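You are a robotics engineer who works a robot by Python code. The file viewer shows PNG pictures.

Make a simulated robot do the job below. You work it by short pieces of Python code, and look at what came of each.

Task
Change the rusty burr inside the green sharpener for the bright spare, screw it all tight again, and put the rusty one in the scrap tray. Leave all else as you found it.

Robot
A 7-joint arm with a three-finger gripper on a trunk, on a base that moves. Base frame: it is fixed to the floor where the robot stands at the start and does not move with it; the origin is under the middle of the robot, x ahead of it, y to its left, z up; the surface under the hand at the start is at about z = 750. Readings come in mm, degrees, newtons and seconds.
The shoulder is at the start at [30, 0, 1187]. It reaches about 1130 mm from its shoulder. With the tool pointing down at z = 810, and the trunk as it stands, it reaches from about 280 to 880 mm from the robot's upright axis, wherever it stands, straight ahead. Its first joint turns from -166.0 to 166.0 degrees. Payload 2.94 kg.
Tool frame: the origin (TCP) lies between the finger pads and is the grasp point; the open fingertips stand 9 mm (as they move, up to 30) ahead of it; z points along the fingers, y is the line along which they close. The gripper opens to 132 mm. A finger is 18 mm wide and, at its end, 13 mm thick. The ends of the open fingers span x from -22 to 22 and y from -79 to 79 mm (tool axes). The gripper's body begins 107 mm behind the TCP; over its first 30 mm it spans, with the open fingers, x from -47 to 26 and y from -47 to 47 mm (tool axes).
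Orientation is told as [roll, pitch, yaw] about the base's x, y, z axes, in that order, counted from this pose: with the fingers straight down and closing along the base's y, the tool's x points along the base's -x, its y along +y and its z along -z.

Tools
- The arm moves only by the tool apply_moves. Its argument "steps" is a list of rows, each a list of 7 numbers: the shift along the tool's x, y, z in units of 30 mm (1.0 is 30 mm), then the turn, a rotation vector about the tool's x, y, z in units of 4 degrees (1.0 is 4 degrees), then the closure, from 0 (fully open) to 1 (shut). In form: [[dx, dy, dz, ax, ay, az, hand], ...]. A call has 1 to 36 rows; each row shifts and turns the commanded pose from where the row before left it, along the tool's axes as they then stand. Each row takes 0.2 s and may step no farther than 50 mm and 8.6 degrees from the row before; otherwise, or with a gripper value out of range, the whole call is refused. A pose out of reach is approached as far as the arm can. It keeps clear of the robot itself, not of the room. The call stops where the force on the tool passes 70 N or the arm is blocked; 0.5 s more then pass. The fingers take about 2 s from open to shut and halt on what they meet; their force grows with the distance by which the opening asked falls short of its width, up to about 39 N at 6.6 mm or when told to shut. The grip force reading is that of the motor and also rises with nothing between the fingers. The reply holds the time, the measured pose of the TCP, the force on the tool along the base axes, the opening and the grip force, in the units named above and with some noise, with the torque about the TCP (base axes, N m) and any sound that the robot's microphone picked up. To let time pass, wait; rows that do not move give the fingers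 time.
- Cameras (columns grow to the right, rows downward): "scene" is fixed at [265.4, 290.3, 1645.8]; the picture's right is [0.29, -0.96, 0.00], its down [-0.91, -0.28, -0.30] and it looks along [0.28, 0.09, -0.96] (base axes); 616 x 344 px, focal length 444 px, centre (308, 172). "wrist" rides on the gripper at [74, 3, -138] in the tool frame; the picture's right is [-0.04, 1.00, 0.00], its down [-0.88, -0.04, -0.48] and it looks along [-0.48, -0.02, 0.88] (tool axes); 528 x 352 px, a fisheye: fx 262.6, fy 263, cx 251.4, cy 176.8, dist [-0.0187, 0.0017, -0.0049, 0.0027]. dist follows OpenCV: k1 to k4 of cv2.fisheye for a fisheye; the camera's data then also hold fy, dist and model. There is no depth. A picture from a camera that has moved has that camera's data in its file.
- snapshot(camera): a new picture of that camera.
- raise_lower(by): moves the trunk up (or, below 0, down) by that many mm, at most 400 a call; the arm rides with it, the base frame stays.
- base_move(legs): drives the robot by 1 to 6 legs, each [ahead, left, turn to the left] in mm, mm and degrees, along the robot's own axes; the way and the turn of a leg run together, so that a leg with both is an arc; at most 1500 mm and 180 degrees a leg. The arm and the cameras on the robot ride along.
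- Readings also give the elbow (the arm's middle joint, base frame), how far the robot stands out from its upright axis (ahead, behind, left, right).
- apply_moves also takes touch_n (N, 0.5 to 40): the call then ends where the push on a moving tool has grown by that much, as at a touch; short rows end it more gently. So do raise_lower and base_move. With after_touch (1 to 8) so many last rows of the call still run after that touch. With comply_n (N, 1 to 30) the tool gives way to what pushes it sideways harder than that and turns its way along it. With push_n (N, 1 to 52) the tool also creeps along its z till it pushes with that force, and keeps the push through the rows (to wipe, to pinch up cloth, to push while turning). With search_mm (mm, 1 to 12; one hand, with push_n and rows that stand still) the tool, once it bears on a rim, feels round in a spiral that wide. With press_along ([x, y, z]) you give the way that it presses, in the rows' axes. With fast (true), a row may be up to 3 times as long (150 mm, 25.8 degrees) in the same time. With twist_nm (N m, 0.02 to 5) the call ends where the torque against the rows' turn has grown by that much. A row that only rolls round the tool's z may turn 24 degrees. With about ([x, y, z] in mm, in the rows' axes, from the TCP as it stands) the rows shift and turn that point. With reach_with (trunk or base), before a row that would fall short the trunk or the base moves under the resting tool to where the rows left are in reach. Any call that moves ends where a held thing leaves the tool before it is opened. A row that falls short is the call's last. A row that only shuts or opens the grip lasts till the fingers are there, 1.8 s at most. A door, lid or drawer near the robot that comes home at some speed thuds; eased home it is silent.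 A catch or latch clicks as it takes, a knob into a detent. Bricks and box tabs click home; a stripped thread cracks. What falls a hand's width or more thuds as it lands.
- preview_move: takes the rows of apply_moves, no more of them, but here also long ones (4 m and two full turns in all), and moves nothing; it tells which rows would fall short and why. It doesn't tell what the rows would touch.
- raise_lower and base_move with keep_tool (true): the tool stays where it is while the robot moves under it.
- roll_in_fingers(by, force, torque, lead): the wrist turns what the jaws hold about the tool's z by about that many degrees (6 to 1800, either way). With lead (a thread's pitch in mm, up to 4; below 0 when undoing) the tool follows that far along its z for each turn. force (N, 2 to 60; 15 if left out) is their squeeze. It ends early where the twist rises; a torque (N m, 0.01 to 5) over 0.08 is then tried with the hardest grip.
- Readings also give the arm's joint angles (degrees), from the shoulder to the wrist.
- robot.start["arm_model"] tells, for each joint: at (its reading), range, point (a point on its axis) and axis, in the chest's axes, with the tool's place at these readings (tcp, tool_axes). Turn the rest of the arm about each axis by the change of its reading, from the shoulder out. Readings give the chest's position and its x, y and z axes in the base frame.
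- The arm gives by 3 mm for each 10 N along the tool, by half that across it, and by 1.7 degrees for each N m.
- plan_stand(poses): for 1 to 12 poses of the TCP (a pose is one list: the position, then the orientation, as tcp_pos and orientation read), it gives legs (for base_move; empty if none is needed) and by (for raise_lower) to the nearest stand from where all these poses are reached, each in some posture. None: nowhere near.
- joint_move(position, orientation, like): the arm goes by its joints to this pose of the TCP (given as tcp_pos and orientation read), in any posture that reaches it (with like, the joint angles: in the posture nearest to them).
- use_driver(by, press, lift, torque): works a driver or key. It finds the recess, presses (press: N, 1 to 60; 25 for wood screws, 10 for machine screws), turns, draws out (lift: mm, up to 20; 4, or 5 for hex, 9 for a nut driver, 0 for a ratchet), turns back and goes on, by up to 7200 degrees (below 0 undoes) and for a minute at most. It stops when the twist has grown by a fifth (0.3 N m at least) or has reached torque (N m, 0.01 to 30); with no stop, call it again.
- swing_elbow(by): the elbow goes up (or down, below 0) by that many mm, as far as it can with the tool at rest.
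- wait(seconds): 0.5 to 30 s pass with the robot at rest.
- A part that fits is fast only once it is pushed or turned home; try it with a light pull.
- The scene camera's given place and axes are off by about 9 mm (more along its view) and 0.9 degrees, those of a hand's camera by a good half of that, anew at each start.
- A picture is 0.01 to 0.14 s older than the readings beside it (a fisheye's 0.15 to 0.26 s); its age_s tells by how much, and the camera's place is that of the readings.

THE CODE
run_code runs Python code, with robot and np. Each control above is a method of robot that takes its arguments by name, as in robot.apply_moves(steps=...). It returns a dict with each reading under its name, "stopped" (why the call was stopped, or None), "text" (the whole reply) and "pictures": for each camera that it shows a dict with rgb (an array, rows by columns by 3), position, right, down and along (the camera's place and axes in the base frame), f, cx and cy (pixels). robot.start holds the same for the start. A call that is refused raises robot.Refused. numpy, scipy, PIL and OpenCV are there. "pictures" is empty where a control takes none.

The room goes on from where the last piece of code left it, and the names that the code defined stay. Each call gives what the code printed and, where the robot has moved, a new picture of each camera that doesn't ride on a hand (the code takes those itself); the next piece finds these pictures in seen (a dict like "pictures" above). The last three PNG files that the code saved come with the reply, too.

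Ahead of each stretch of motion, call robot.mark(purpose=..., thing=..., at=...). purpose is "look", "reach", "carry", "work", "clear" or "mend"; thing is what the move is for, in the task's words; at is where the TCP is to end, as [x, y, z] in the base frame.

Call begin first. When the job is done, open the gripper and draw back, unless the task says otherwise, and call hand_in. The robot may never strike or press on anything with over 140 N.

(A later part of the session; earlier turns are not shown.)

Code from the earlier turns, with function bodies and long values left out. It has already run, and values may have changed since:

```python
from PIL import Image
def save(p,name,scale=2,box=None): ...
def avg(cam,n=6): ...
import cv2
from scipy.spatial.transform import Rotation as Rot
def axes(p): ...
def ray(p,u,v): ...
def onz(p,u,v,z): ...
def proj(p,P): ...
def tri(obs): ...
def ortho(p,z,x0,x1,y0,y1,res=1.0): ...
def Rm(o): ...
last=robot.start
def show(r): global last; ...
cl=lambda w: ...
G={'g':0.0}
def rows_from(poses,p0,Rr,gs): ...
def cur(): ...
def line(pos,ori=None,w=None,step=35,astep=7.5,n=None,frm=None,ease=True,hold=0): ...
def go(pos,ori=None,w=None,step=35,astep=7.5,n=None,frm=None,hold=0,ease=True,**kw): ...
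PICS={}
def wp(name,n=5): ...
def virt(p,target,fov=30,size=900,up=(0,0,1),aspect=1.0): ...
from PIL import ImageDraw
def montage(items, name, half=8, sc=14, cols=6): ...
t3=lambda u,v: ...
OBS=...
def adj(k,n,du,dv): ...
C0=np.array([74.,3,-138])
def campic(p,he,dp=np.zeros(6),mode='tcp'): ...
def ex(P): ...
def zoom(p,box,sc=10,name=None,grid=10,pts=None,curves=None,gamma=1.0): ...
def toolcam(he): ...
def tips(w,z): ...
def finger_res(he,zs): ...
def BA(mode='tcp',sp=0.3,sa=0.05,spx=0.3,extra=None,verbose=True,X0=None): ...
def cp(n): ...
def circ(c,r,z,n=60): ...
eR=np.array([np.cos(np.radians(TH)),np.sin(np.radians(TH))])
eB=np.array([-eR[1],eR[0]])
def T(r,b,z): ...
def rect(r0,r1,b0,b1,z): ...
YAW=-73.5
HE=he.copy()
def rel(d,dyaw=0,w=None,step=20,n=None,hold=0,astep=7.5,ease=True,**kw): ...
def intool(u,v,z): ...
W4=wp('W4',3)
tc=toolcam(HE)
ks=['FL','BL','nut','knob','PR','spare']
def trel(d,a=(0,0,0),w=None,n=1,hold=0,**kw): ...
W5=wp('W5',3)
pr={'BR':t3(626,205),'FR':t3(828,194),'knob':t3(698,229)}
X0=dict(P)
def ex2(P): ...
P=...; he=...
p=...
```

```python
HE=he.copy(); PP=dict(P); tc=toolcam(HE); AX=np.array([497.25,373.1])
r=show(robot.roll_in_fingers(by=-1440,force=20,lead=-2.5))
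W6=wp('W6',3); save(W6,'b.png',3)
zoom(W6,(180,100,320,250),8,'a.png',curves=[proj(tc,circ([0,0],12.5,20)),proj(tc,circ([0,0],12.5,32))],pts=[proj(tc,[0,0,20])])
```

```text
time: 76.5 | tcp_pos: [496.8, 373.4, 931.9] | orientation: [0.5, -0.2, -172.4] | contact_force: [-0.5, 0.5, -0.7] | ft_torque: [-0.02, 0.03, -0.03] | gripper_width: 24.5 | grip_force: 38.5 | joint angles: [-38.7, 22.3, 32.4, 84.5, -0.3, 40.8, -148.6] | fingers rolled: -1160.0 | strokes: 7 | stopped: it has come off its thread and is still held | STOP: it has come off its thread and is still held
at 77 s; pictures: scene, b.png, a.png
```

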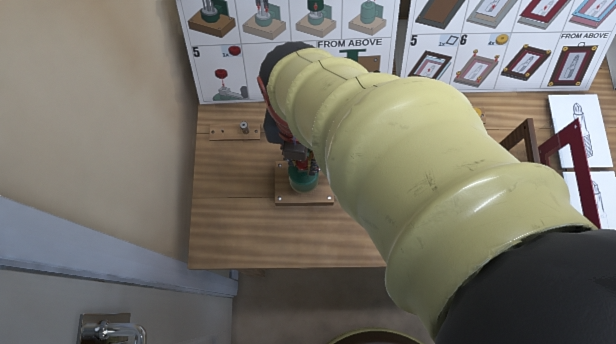

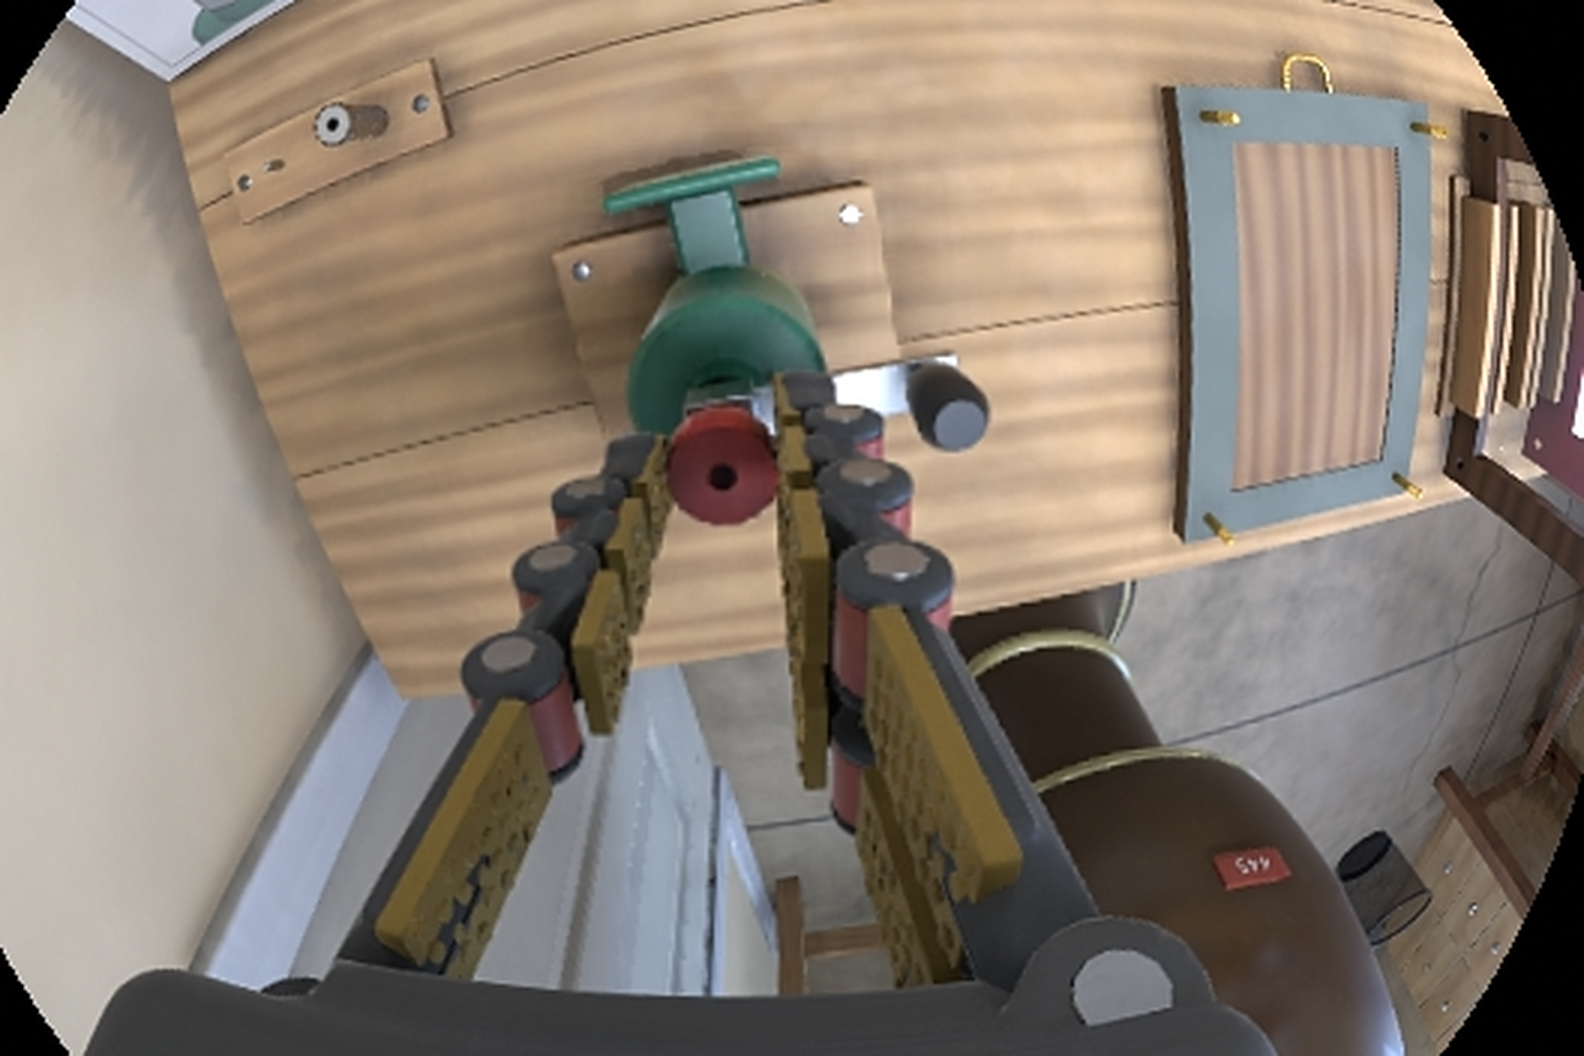

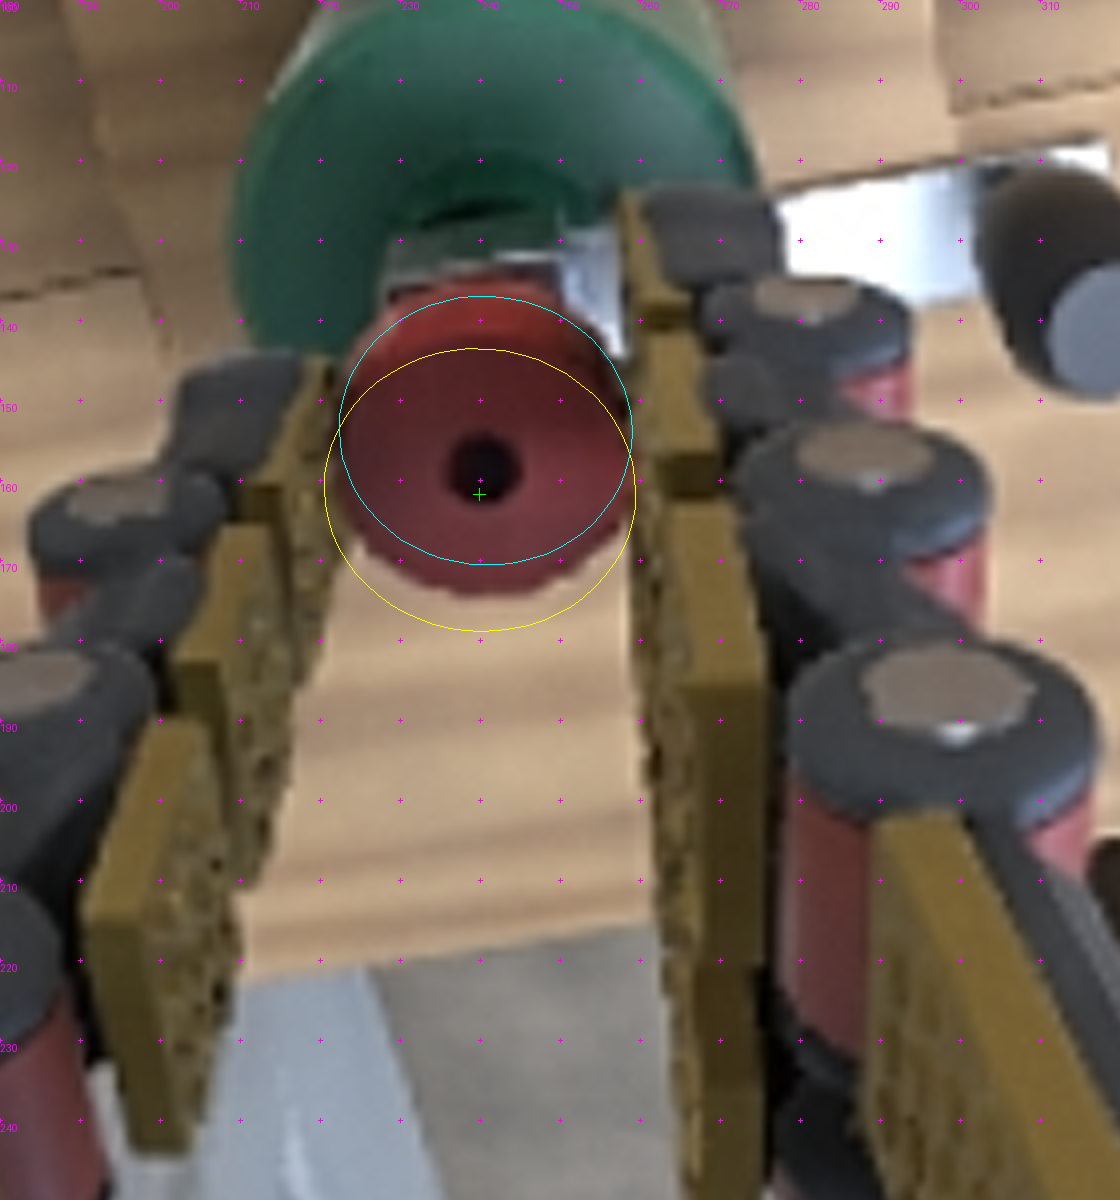

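```python
pr={'BL':t3(582,271),'BR':t3(850,215),'knob':t3(959,424),'PL':t3(245,183),'PR':t3(421,104),'spare':t3(333,124),'fc2':t3(1174,87),'fc1':t3(1186,543)}
montage([(k,W6,*pr[k]) for k in pr],'b.png',half=10,sc=14,cols=4)
for k in pr: OBS[k]['W6']=pr[k]
he,dp,P=BA('tcp',sp=1.0,sa=.15,extra=ex2,X0=P); print(np.mean([P[k] for k in('FL','FR','BL','BR')],0))
print(intool(240.5,158.6,23))
c=cp('W6')
Image.fromarray(np.hstack([virt(c,c['position']+ray(c,485,280),40,750),virt(c,c['position']+ray(c,265,305),30,750)])).save('c.png')
print(onz(c,*t3(790,880),0),onz(c,*t3(1365,855),0))
c=cp('W1')
Image.fromarray(virt(c,c['position']+ray(c,50,295),45,1000)).save('a.png')
```

```text
tcp cost 30.0 he [-2.66  8.08  6.08  0.3  -0.07 -0.01] sd [0.4  0.35 0.64 0.08 0.13 0.13] tips [28.6  27.09  8.93]
  W0 [ 0.12  0.03 -0.32 -0.01 -0.04 -0.02]
  W1 [-0.23 -0.88  0.3  -0.05 -0.03 -0.04]
  W2 [ 1.17 -1.14  1.47 -0.08 -0.04  0.52]
  W3 [ 0.52  0.71 -0.97  0.03  0.02 -0.02]
  W4 [-0.56  0.85 -0.28  0.01  0.07 -0.02]
  W5 [-0.85  0.7   0.28 -0.09  0.12  0.01]
  W6 [-0.08 -0.36 -0.3   0.16 -0.1  -0.22]
  FL [449.11 411.11 775.6 ] [0.57 0.58 1.92]
  FR [477.84 314.84 775.57] [0.52 0.59 1.93]
  BL [516.41 431.33 775.59] [0.55 0.64 1.93]
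  BR [544.78 335.02 775.6 ] [0.61 0.56 1.93]
  PL [556.14 597.89 752.31] [1.01 1.87 2.61]
  PR [583.25 507.3  752.35] [0.97 1.17 2.6 ]
  spare [576.87 527.81 789.95] [0.94 1.29 2.33]
  nut [497.28 373.19 896.99] [0.45 0.53 1.4 ]
  knob [512.67 321.42 902.68] [0.46 0.51 1.13]
  y1 [711.47 176.38 768.33] [2.48 1.66 3.14]
  y2 [722.93 138.19 768.33] [2.6  1.96 3.15]
  y3 [734.14 100.21 768.3 ] [2.73 2.27 3.15]
  y4 [745.6   61.76 768.35] [2.85 2.59 3.15]
  fc1 [415.9  144.43 759.86] [0.88 1.65 2.66]
  fc2 [622.84 205.25 758.68] [1.22 1.25 2.5 ]
  nut5 [497.26 373.19 900.15] [0.46 0.57 1.57]
[497.04 373.07 775.59]
[ 0.88  0.29 23.  ]
[-883.38  164.12    0.  ] [-1011.34 -1716.91     0.  ]
at 77 s; pictures: b.png, c.png, a.png
```

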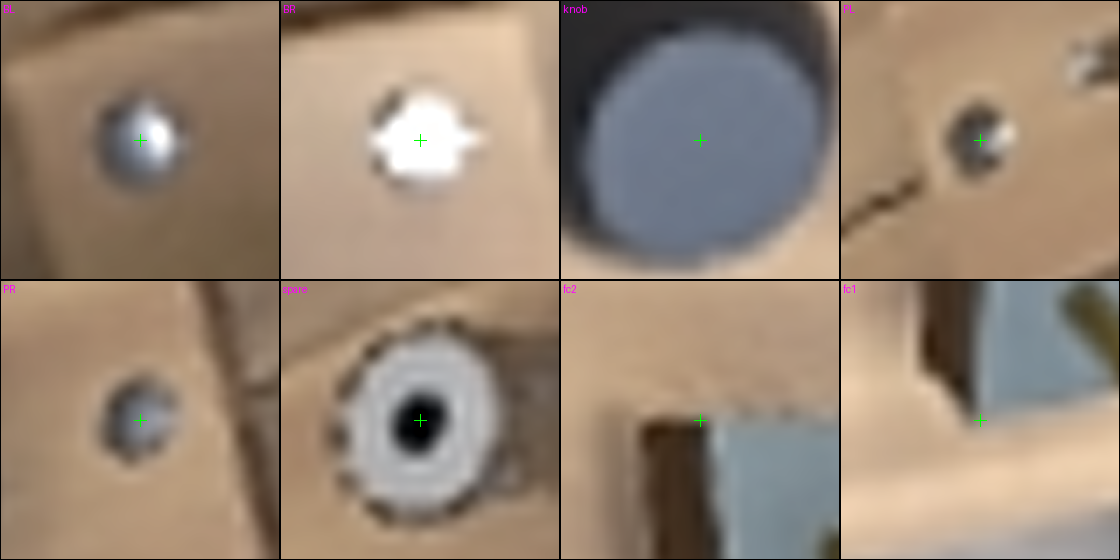

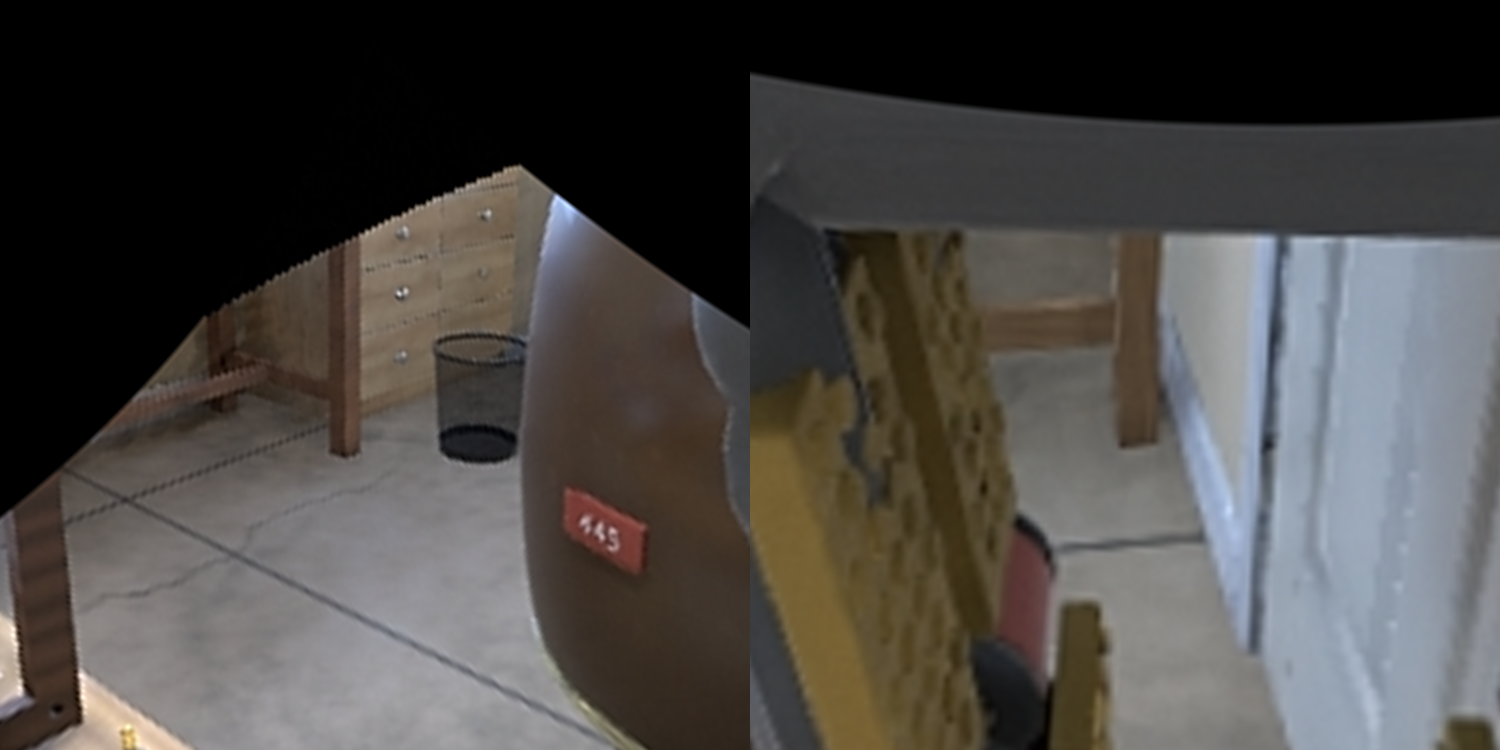

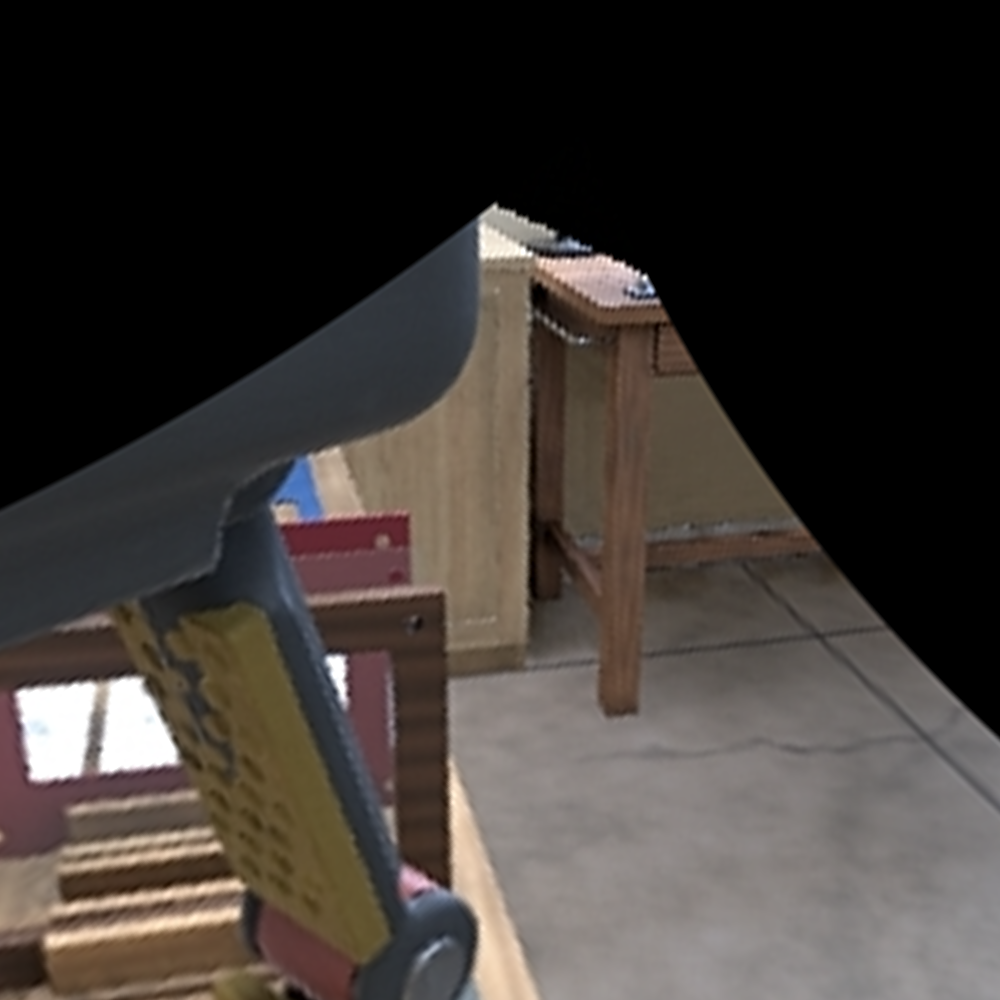

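```python
for a in [('knob','W6',2,7),('fc2','W6',9,0),('BR','W6',2,0)]: adj(*a)
he,dp,P=BA('tcp',sp=1.0,sa=.15,extra=ex2,X0=P,verbose=False); HE=he.copy(); tc=toolcam(HE)
def path_rows(wps,w=None,step=36,astep=8.0,blend=12):
    # wps: list of (pos, ori); successive turns under 180 deg; corners are rounded by about `blend` mm
    p0,Ra=cur(); pts=[p0];Rs=[Ra]
    for p,o in wps: pts.append(np.array(p,float));Rs.append(Rm(o))
    dens=[];dR=[];s=[];s0=0
    for i in range(len(wps)):
        rv=Rot.from_matrix(Rs[i+1]@Rs[i].T).as_rotvec();L=max(np.linalg.norm(pts[i+1]-pts[i])/step,np.degrees(np.linalg.norm(rv))/astep,1e-3)
        m=max(2,int(L*60))
        for t in np.arange(m)/m: dens.append(pts[i]+(pts[i+1]-pts[i])*t);dR.append(Rot.from_rotvec(rv*t).as_matrix()@Rs[i]);s.append(s0+L*t)
        s0+=L
    dens.append(pts[-1]);dR.append(Rs[-1]);s.append(s0);dens=np.array(dens)
    k=min(int(blend/step*60),len(dens)-2)
    if k>0:
        ext=np.vstack([2*dens[0]-dens[k:0:-1],dens,2*dens[-1]-dens[-2:-k-2:-1]])
        dens=np.stack([np.convolve(ext[:,j],np.ones(2*k+1)/(2*k+1),'valid') for j in range(3)],-1)
    n=int(np.ceil(s0+1));wt=np.ones(n);wt[0]=wt[-1]=.5;tt=np.cumsum(wt)/wt.sum()*s0
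    idx=[int(np.argmin(np.abs(np.array(s)-t))) for t in tt]
    if w is not None: G['g']=cl(w)
    return rows_from([(dens[i],dR[i]) for i in idx],p0,Ra,[G['g']]*n)
def path(wps,w=None,step=36,astep=8.0,blend=12,hold=0,**kw):
    rows=path_rows(wps,w,step,astep,blend)+[[0]*6+[G['g']]]*hold
    while rows:
        r=show(robot.apply_moves(steps=rows[:36],**kw));rows=rows[36:]
        if r['stopped']: break
    return r
G['g']=1.0
NUTP=T(-60,-105,0)
robot.mark(purpose='carry',thing='red nut, to the table',at=[*NUTP[:2],782])
r=path([([496.8,373.4,950],[0,0,180]),(T(-35,-62,935),[0,0,140]),(T(-60,-105,870),[0,0,100]),(T(-60,-105,797),[0,0,61.5])],hold=1)
W7=wp('W7',3); save(W7,'a.png',3)
```

```text
tcp cost 29.8 he [-2.48  8.1   6.16  0.31 -0.14 -0.01] sd [0.41 0.35 0.64 0.08 0.13 0.13] tips [28.56 27.06  8.93]
time: 80.7 | tcp_pos: [381.9, 401.1, 799.0] | orientation: [0.2, 0.0, 61.5] | contact_force: [-0.9, 0.5, -0.8] | ft_torque: [-0.01, 0.03, 0.01] | gripper_width: 24.5 | grip_force: 38.6 | joint angles: [-48.7, 26.8, 41.3, 88.3, 0.3, 23.4, -13.1] | joints allow a turn about the tool's z of: [180.0, -160.0] | STOP: None
at 81 s; pictures: scene, a.png
```

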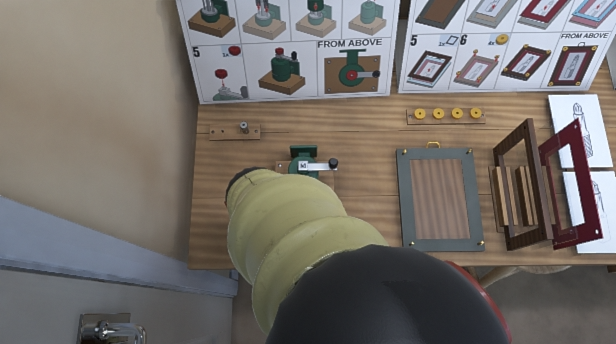

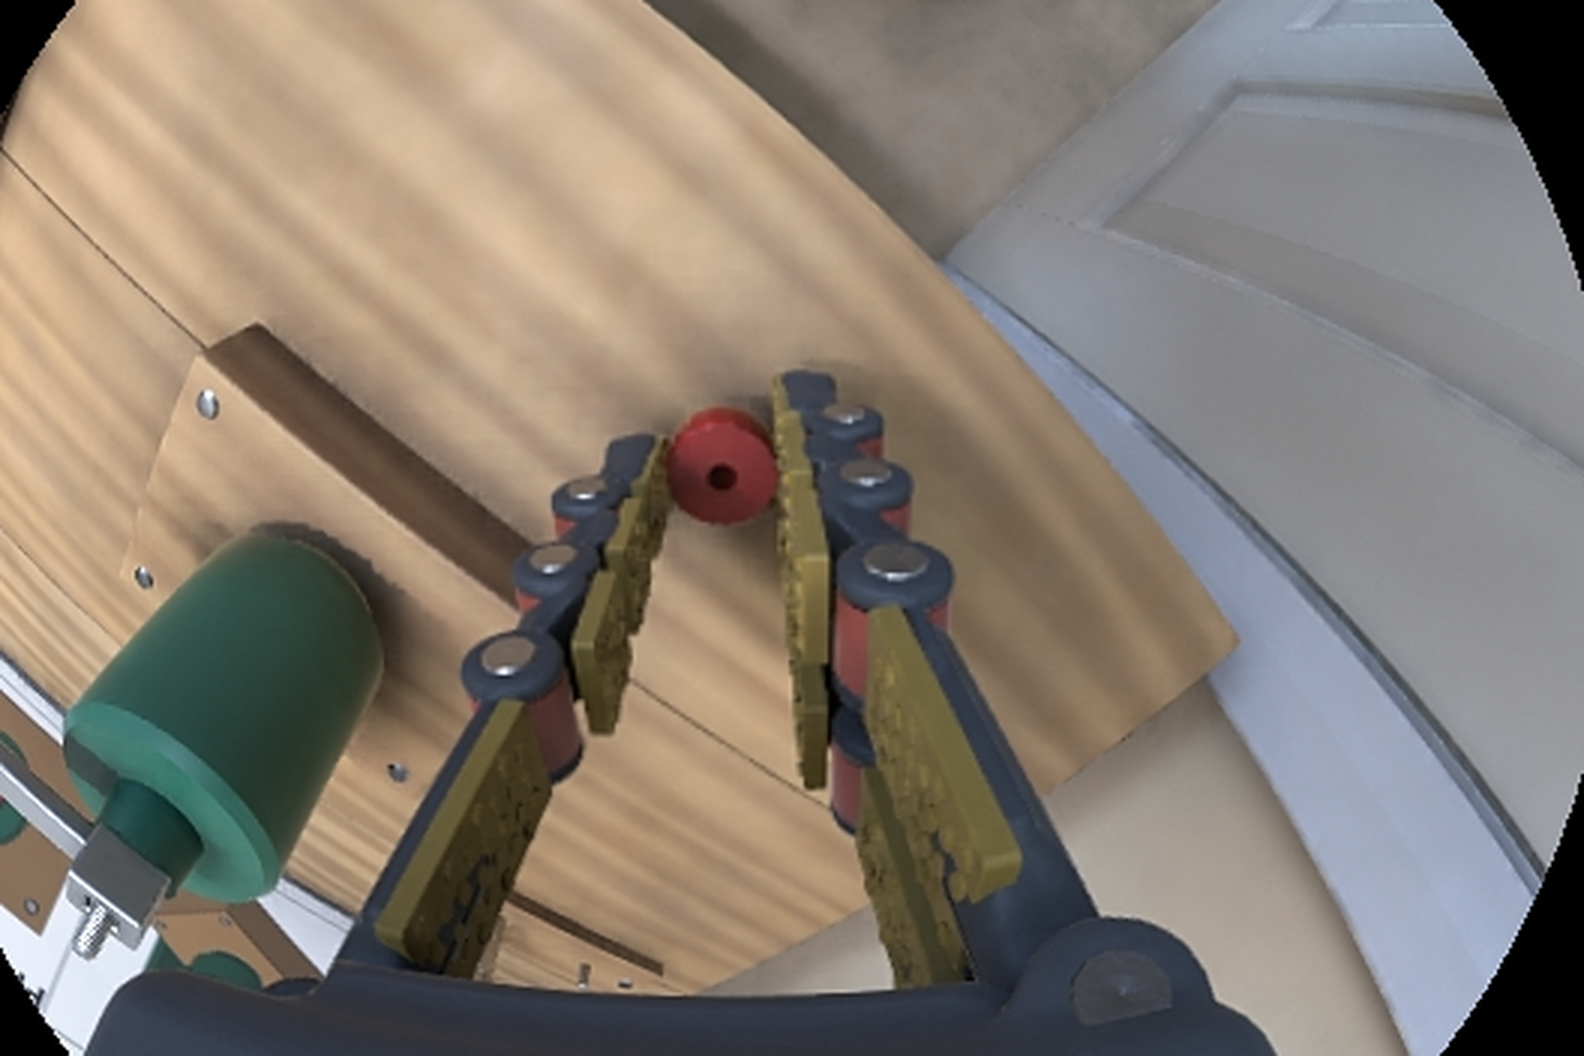

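```python
S7=avg('scene',3)
r=rel([0,0,-24],n=10,ease=False,touch_n=3)
W8=wp('W8',3)
zoom(W8,(0,170,140,352),7,'a.png')
pr={k:proj(cp('W7'),P[k]) for k in ('FR','BR','BL','PL')}
montage([(k,W7,*pr[k]) for k in pr],'b.png',half=10,sc=14,cols=4)
zoom(W7,(0,220,100,330),11,'c.png')
```

```text
time: 82.4 | tcp_pos: [379.8, 400.5, 789.3] | orientation: [0.2, 0.0, 61.5] | contact_force: [0.2, -0.9, -0.8] | ft_torque: [0.02, -0.02, 0.01] | gripper_width: 24.5 | grip_force: 38.8 | joint angles: [-48.8, 27.7, 41.6, 87.9, 0.3, 22.6, -13.0] | joints allow a turn about the tool's z of: [180.0, -160.0] | stopped in row 6: the force on the tool changed by as much as was asked; the commanded pose now lies on the row's line, as far along as the tool got | STOP: stopped in row 6: the force on the tool changed by as much as was asked; the commanded pose now lies on the row's line, as far along as the tool got
at 82 s; pictures: scene, a.png, b.png, c.png
```

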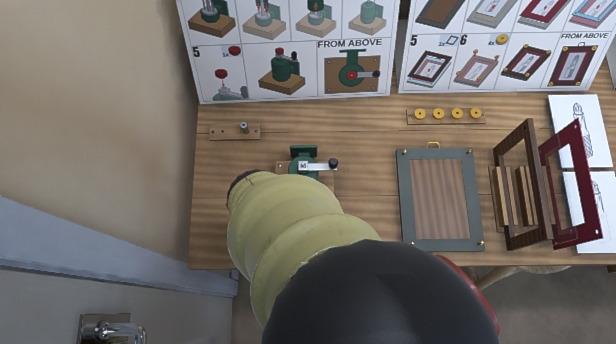

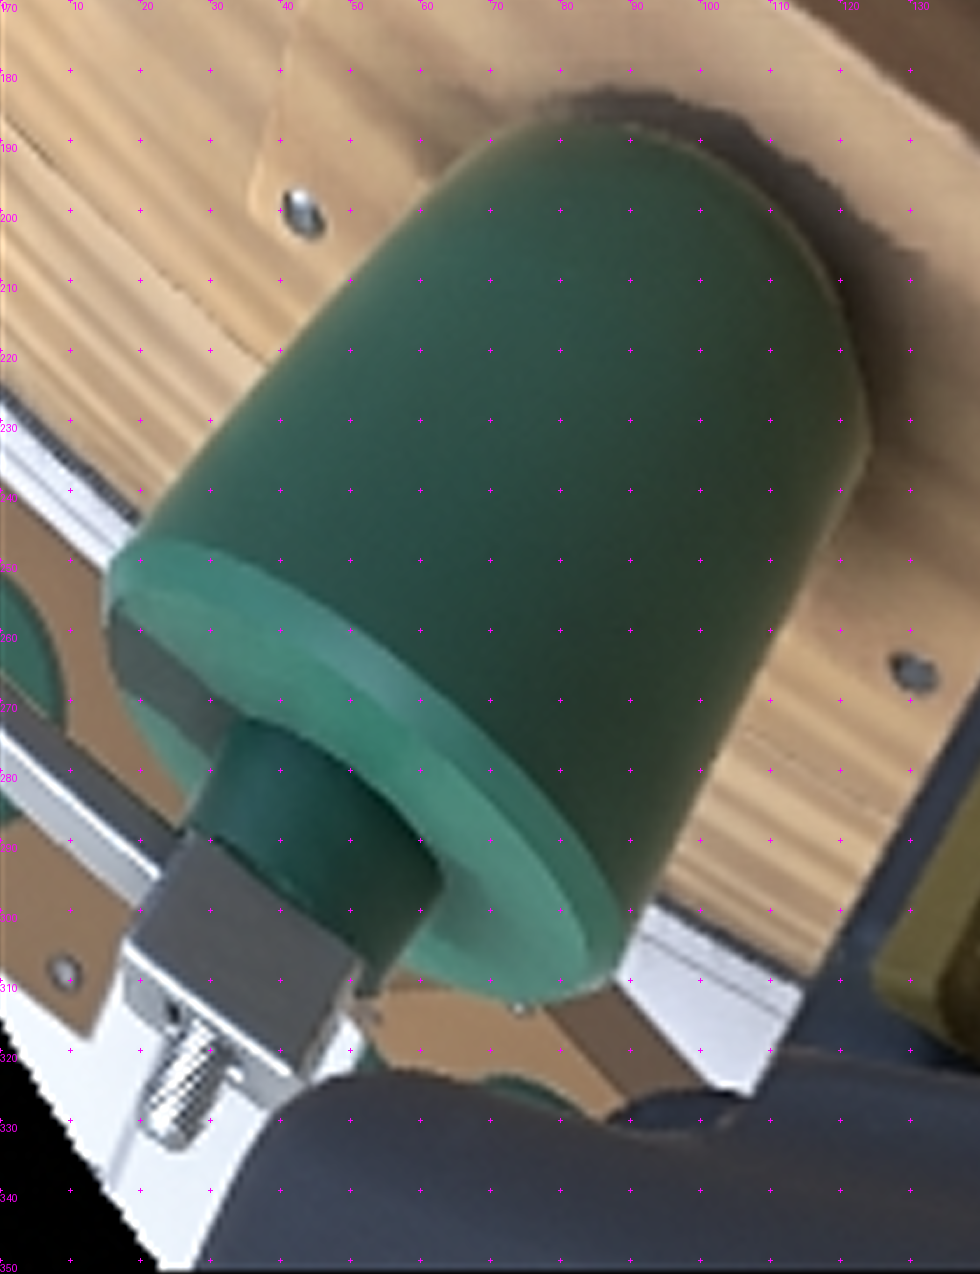

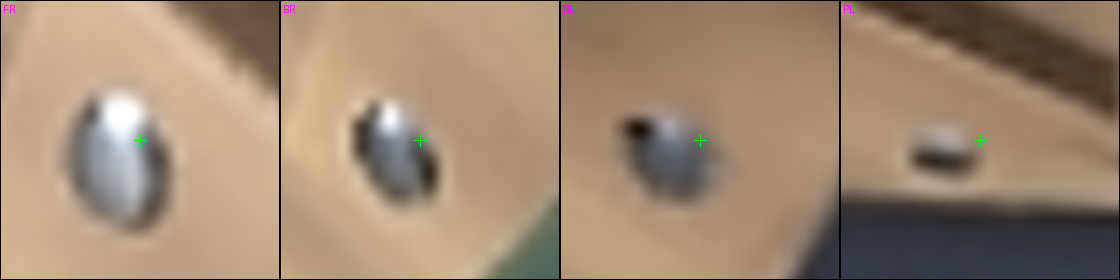

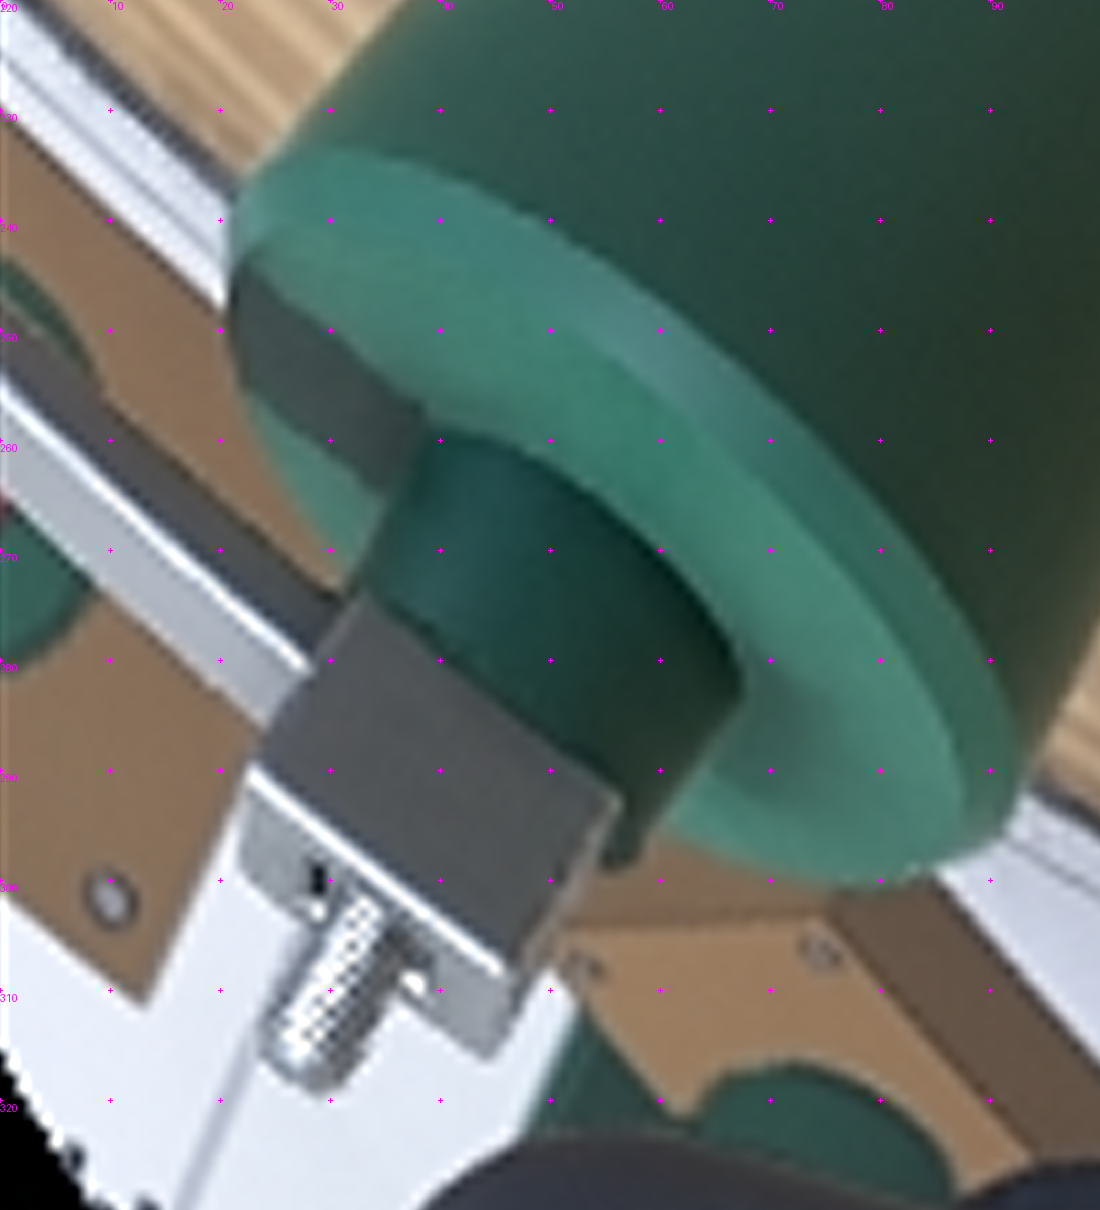

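```python
for k,(du,dv) in {'FR':(-20,20),'BR':(-25,14),'BL':(-31,16),'PL':(-36,11)}.items(): OBS[k]['W7']=tuple(pr[k]+np.array([du,dv])/14)
OBS['BR']['W8']=(43.5,200.4);OBS['BL']['W8']=(130.4,266)
he,dp,P=BA('tcp',sp=1.0,sa=.15,extra=ex2,X0=P); HE=he.copy(); tc=toolcam(HE)
AX=(np.mean([P[k] for k in('FL','FR','BL','BR')],0)[:2]+P['nut'][:2])/2;print(AX)
def onplane(p,u,v,P0,nrm):
    d=ray(p,u,v);o=np.array(p['position']);return o+d*((np.array(P0)-o)@nrm)/(d@nrm)
def toT(X): return np.array([(X[:2]-AX)@eR,(X[:2]-AX)@eB,X[2]])
nB=np.array([*eB,0]);nR=np.array([*eR,0])
def elev(p,b,r0,r1,z0,z1,sc=10,name=None):
    Rr,Z=np.meshgrid(np.arange(r0,r1,1/sc),np.arange(z1,z0,-1/sc))
    X=np.stack([AX[0]+Rr*eR[0]+b*eB[0],AX[1]+Rr*eR[1]+b*eB[1],Z],-1);uv=proj(p,X).astype(np.float32)
    im=Image.fromarray(cv2.remap(p['rgb'],uv[...,0],uv[...,1],cv2.INTER_CUBIC));d=ImageDraw.Draw(im)
    for r in range(r0,r1,5):
        for z in range(z0,z1+1,5):
            x,y=(r-r0)*sc,(z1-z)*sc;d.line([x-2,y,x+2,y],fill=(255,0,255));d.line([x,y-2,x,y+2],fill=(255,0,255))
            if r==r0:d.text((2,y),str(z),fill=(255,0,255))
        d.text((x+2,0),str(r),fill=(255,0,255))
    if name: im.save(name)
    return im
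elev(cp('W7'),0,-40,40,830,905,12,'a.png');elev(cp('W7'),-9,-40,40,830,905,12,'b.png');elev(cp('W7'),-45,0,80,735,790,12,'c.png')
for n in('W6','W7','W8'): p=PICS[n];print(n,p['position']-p['tcp']-Rm(p['ori'])@C0)
```

```text
tcp cost 34.3 he [-2.4   8.12  6.19  0.29 -0.17  0.02] sd [0.36 0.34 0.63 0.08 0.11 0.13] tips [28.54 27.04  8.93]
  W0 [ 0.39  0.58 -0.41  0.01 -0.07 -0.08]
  W1 [ 0.02 -0.72  0.12 -0.05 -0.04 -0.1 ]
  W2 [ 1.33 -1.24  1.31 -0.08 -0.03  0.46]
  W3 [ 0.68  0.54 -0.97  0.02 -0.   -0.05]
  W4 [-0.38  0.66 -0.19  0.    0.05 -0.05]
  W5 [-0.73  1.11  0.48 -0.1   0.09 -0.  ]
  W6 [-0.02 -0.19 -0.45  0.19 -0.07 -0.21]
  W7 [-1.22  0.13 -0.03 -0.02  0.06  0.24]
  W8 [-0.03 -0.98  0.24 -0.01 -0.02 -0.05]
  FL [449.72 411.   777.51] [0.47 0.48 1.2 ]
  FR [478.   315.36 777.42] [0.48 0.48 1.19]
  BL [516.63 431.   777.55] [0.52 0.51 1.19]
  BR [544.68 335.29 777.55] [0.57 0.49 1.19]
  PL [556.15 595.63 755.36] [0.93 1.29 1.62]
  PR [582.82 506.08 755.37] [0.83 0.85 1.63]
  spare [576.69 526.62 792.09] [0.85 1.   1.74]
  nut [497.44 373.32 897.76] [0.43 0.49 1.21]
  knob [512.7  321.73 903.48] [0.45 0.46 0.9 ]
  y1 [710.25 177.12 770.62] [2.29 1.48 2.64]
  y2 [721.61 139.09 770.62] [2.4  1.73 2.65]
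  y3 [732.72 101.28 770.6 ] [2.51 2.   2.65]
  y4 [744.08  62.99 770.64] [2.62 2.28 2.65]
  fc1 [416.25 145.73 761.38] [0.78 1.25 2.05]
  fc2 [622.26 205.9  760.77] [1.08 1.03 1.9 ]
  nut5 [497.41 373.31 900.93] [0.45 0.53 1.46]
[497.35 373.24]
W6 [-2.36 -1.17 -1.76]
W7 [-1.98  0.13 -1.31]
W8 [-3.08  0.43 -0.91]
at 82 s; pictures: a.png, b.png, c.png
```

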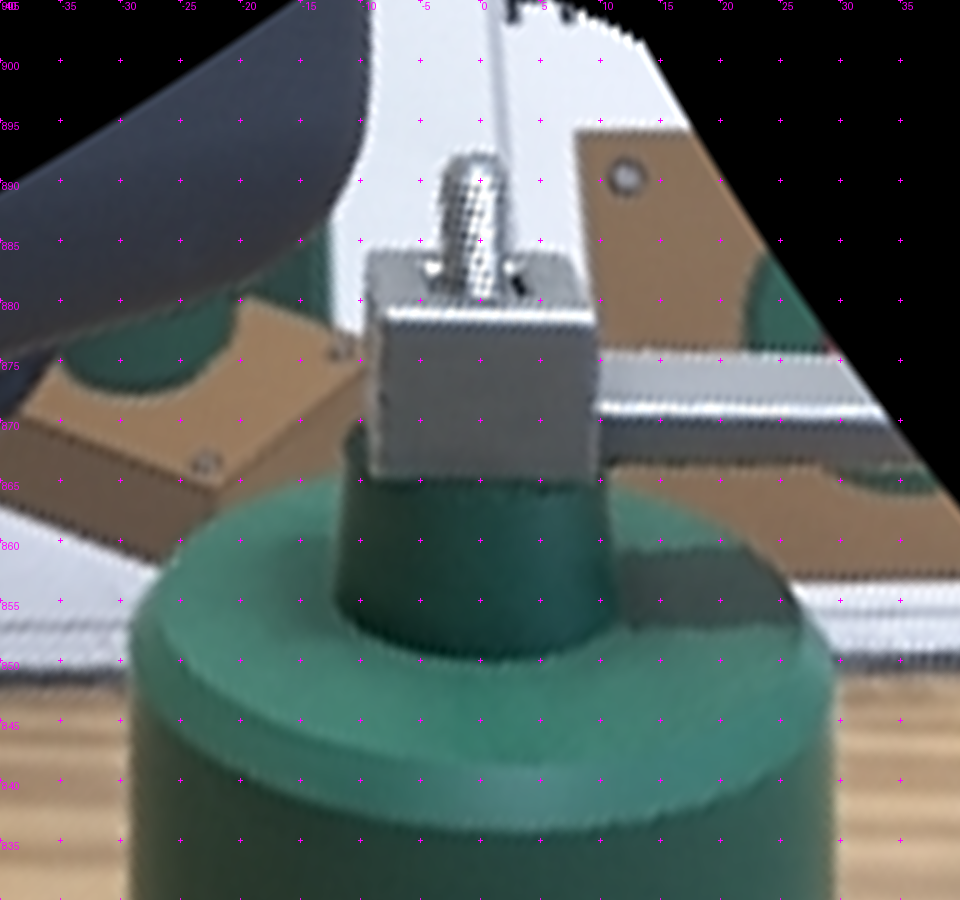

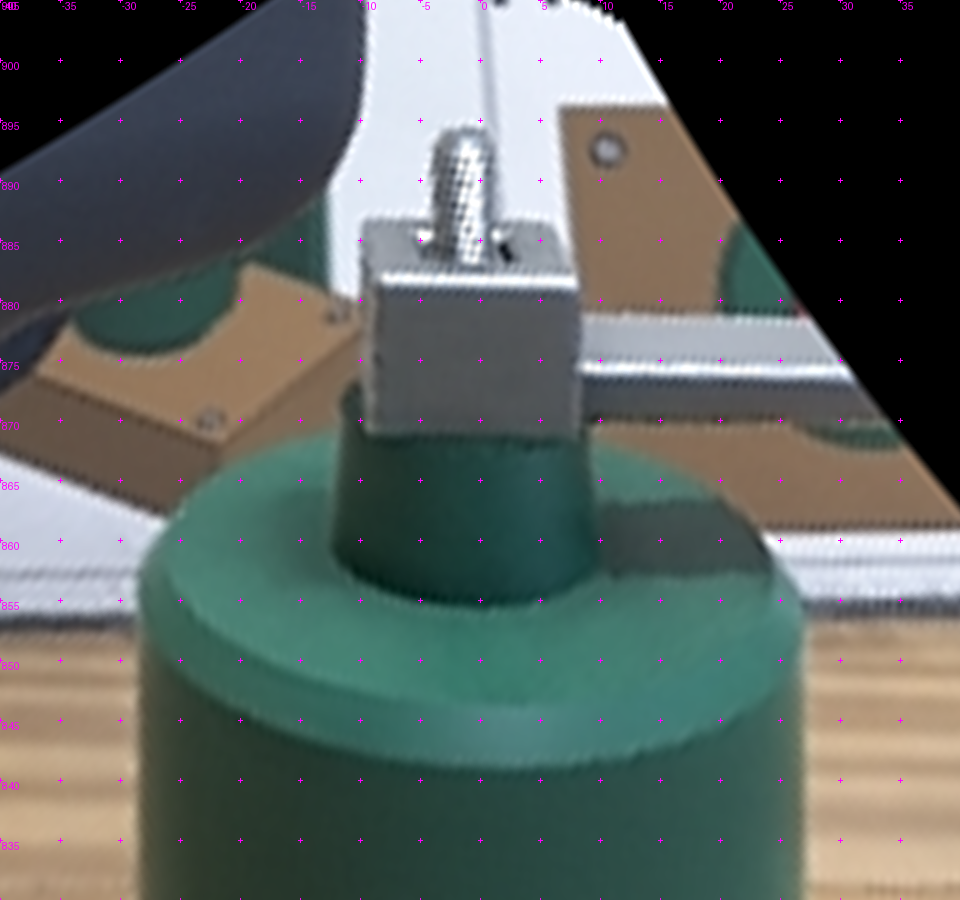

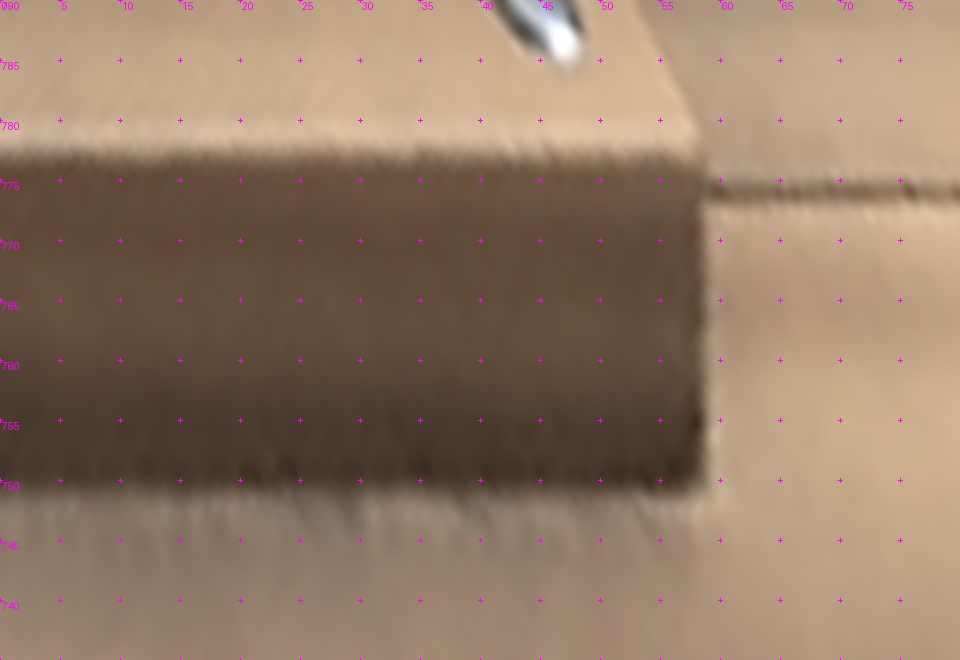

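```python
NUT_TCP=np.array(last['tcp_pos'])
robot.mark(purpose='clear',thing='red nut',at=[*NUT_TCP[:2],830])
r=trel([0,0,0],w=36)
W9=wp('W9',3)
robot.mark(purpose='reach',thing='crank of the green sharpener',at=[*AX,902])
r=path([([*NUT_TCP[:2],825],[0,0,58]),(T(-60,-105,900),[0,0,20]),(T(-40,-70,945),[0,0,-20]),(T(0,0,932),[0,0,YAW])],w=34,hold=2)
W10=wp('W10',3); save(W10,'b.png',3)
def sq(h,z,c=(0,0)): return np.array([[c[0]+h,c[1]+h,z],[c[0]+h,c[1]-h,z],[c[0]-h,c[1]-h,z],[c[0]-h,c[1]+h,z],[c[0]+h,c[1]+h,z]])
zz=last['tcp_pos'][2]
zoom(W10,(200,110,290,190),12,'a.png',curves=[proj(tc,sq(9,zz-882)),proj(tc,circ([0,0],2.5,zz-891.5))])
```

```text
time: 83.3 | tcp_pos: [379.9, 400.1, 789.6] | orientation: [0.3, 0.1, 61.5] | contact_force: [0.0, -0.3, -0.1] | mean force: [-0.05, -0.21, -0.28] | ft_torque: [0.02, 0.01, 0.03] | gripper_width: 35.4 | grip_force: 0.1 | joint angles: [-48.8, 27.7, 41.6, 87.8, 0.3, 22.8, -13.0] | joints allow a turn about the tool's z of: [180.0, -160.0] | STOP: None
time: 87.6 | tcp_pos: [495.3, 375.5, 929.9] | orientation: [0.3, -0.2, -73.5] | contact_force: [0.8, -0.4, 0.2] | mean force: [0.11, -0.32, -0.02] | ft_torque: [0.0, -0.02, 0.02] | gripper_width: 35.4 | grip_force: 0.0 | joint angles: [-38.9, 21.7, 33.0, 84.9, -0.5, 39.9, 112.7] | joints allow a turn about the tool's z of: [60.0, -280.0] | STOP: None
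at 88 s; pictures: scene, b.png, a.png
```

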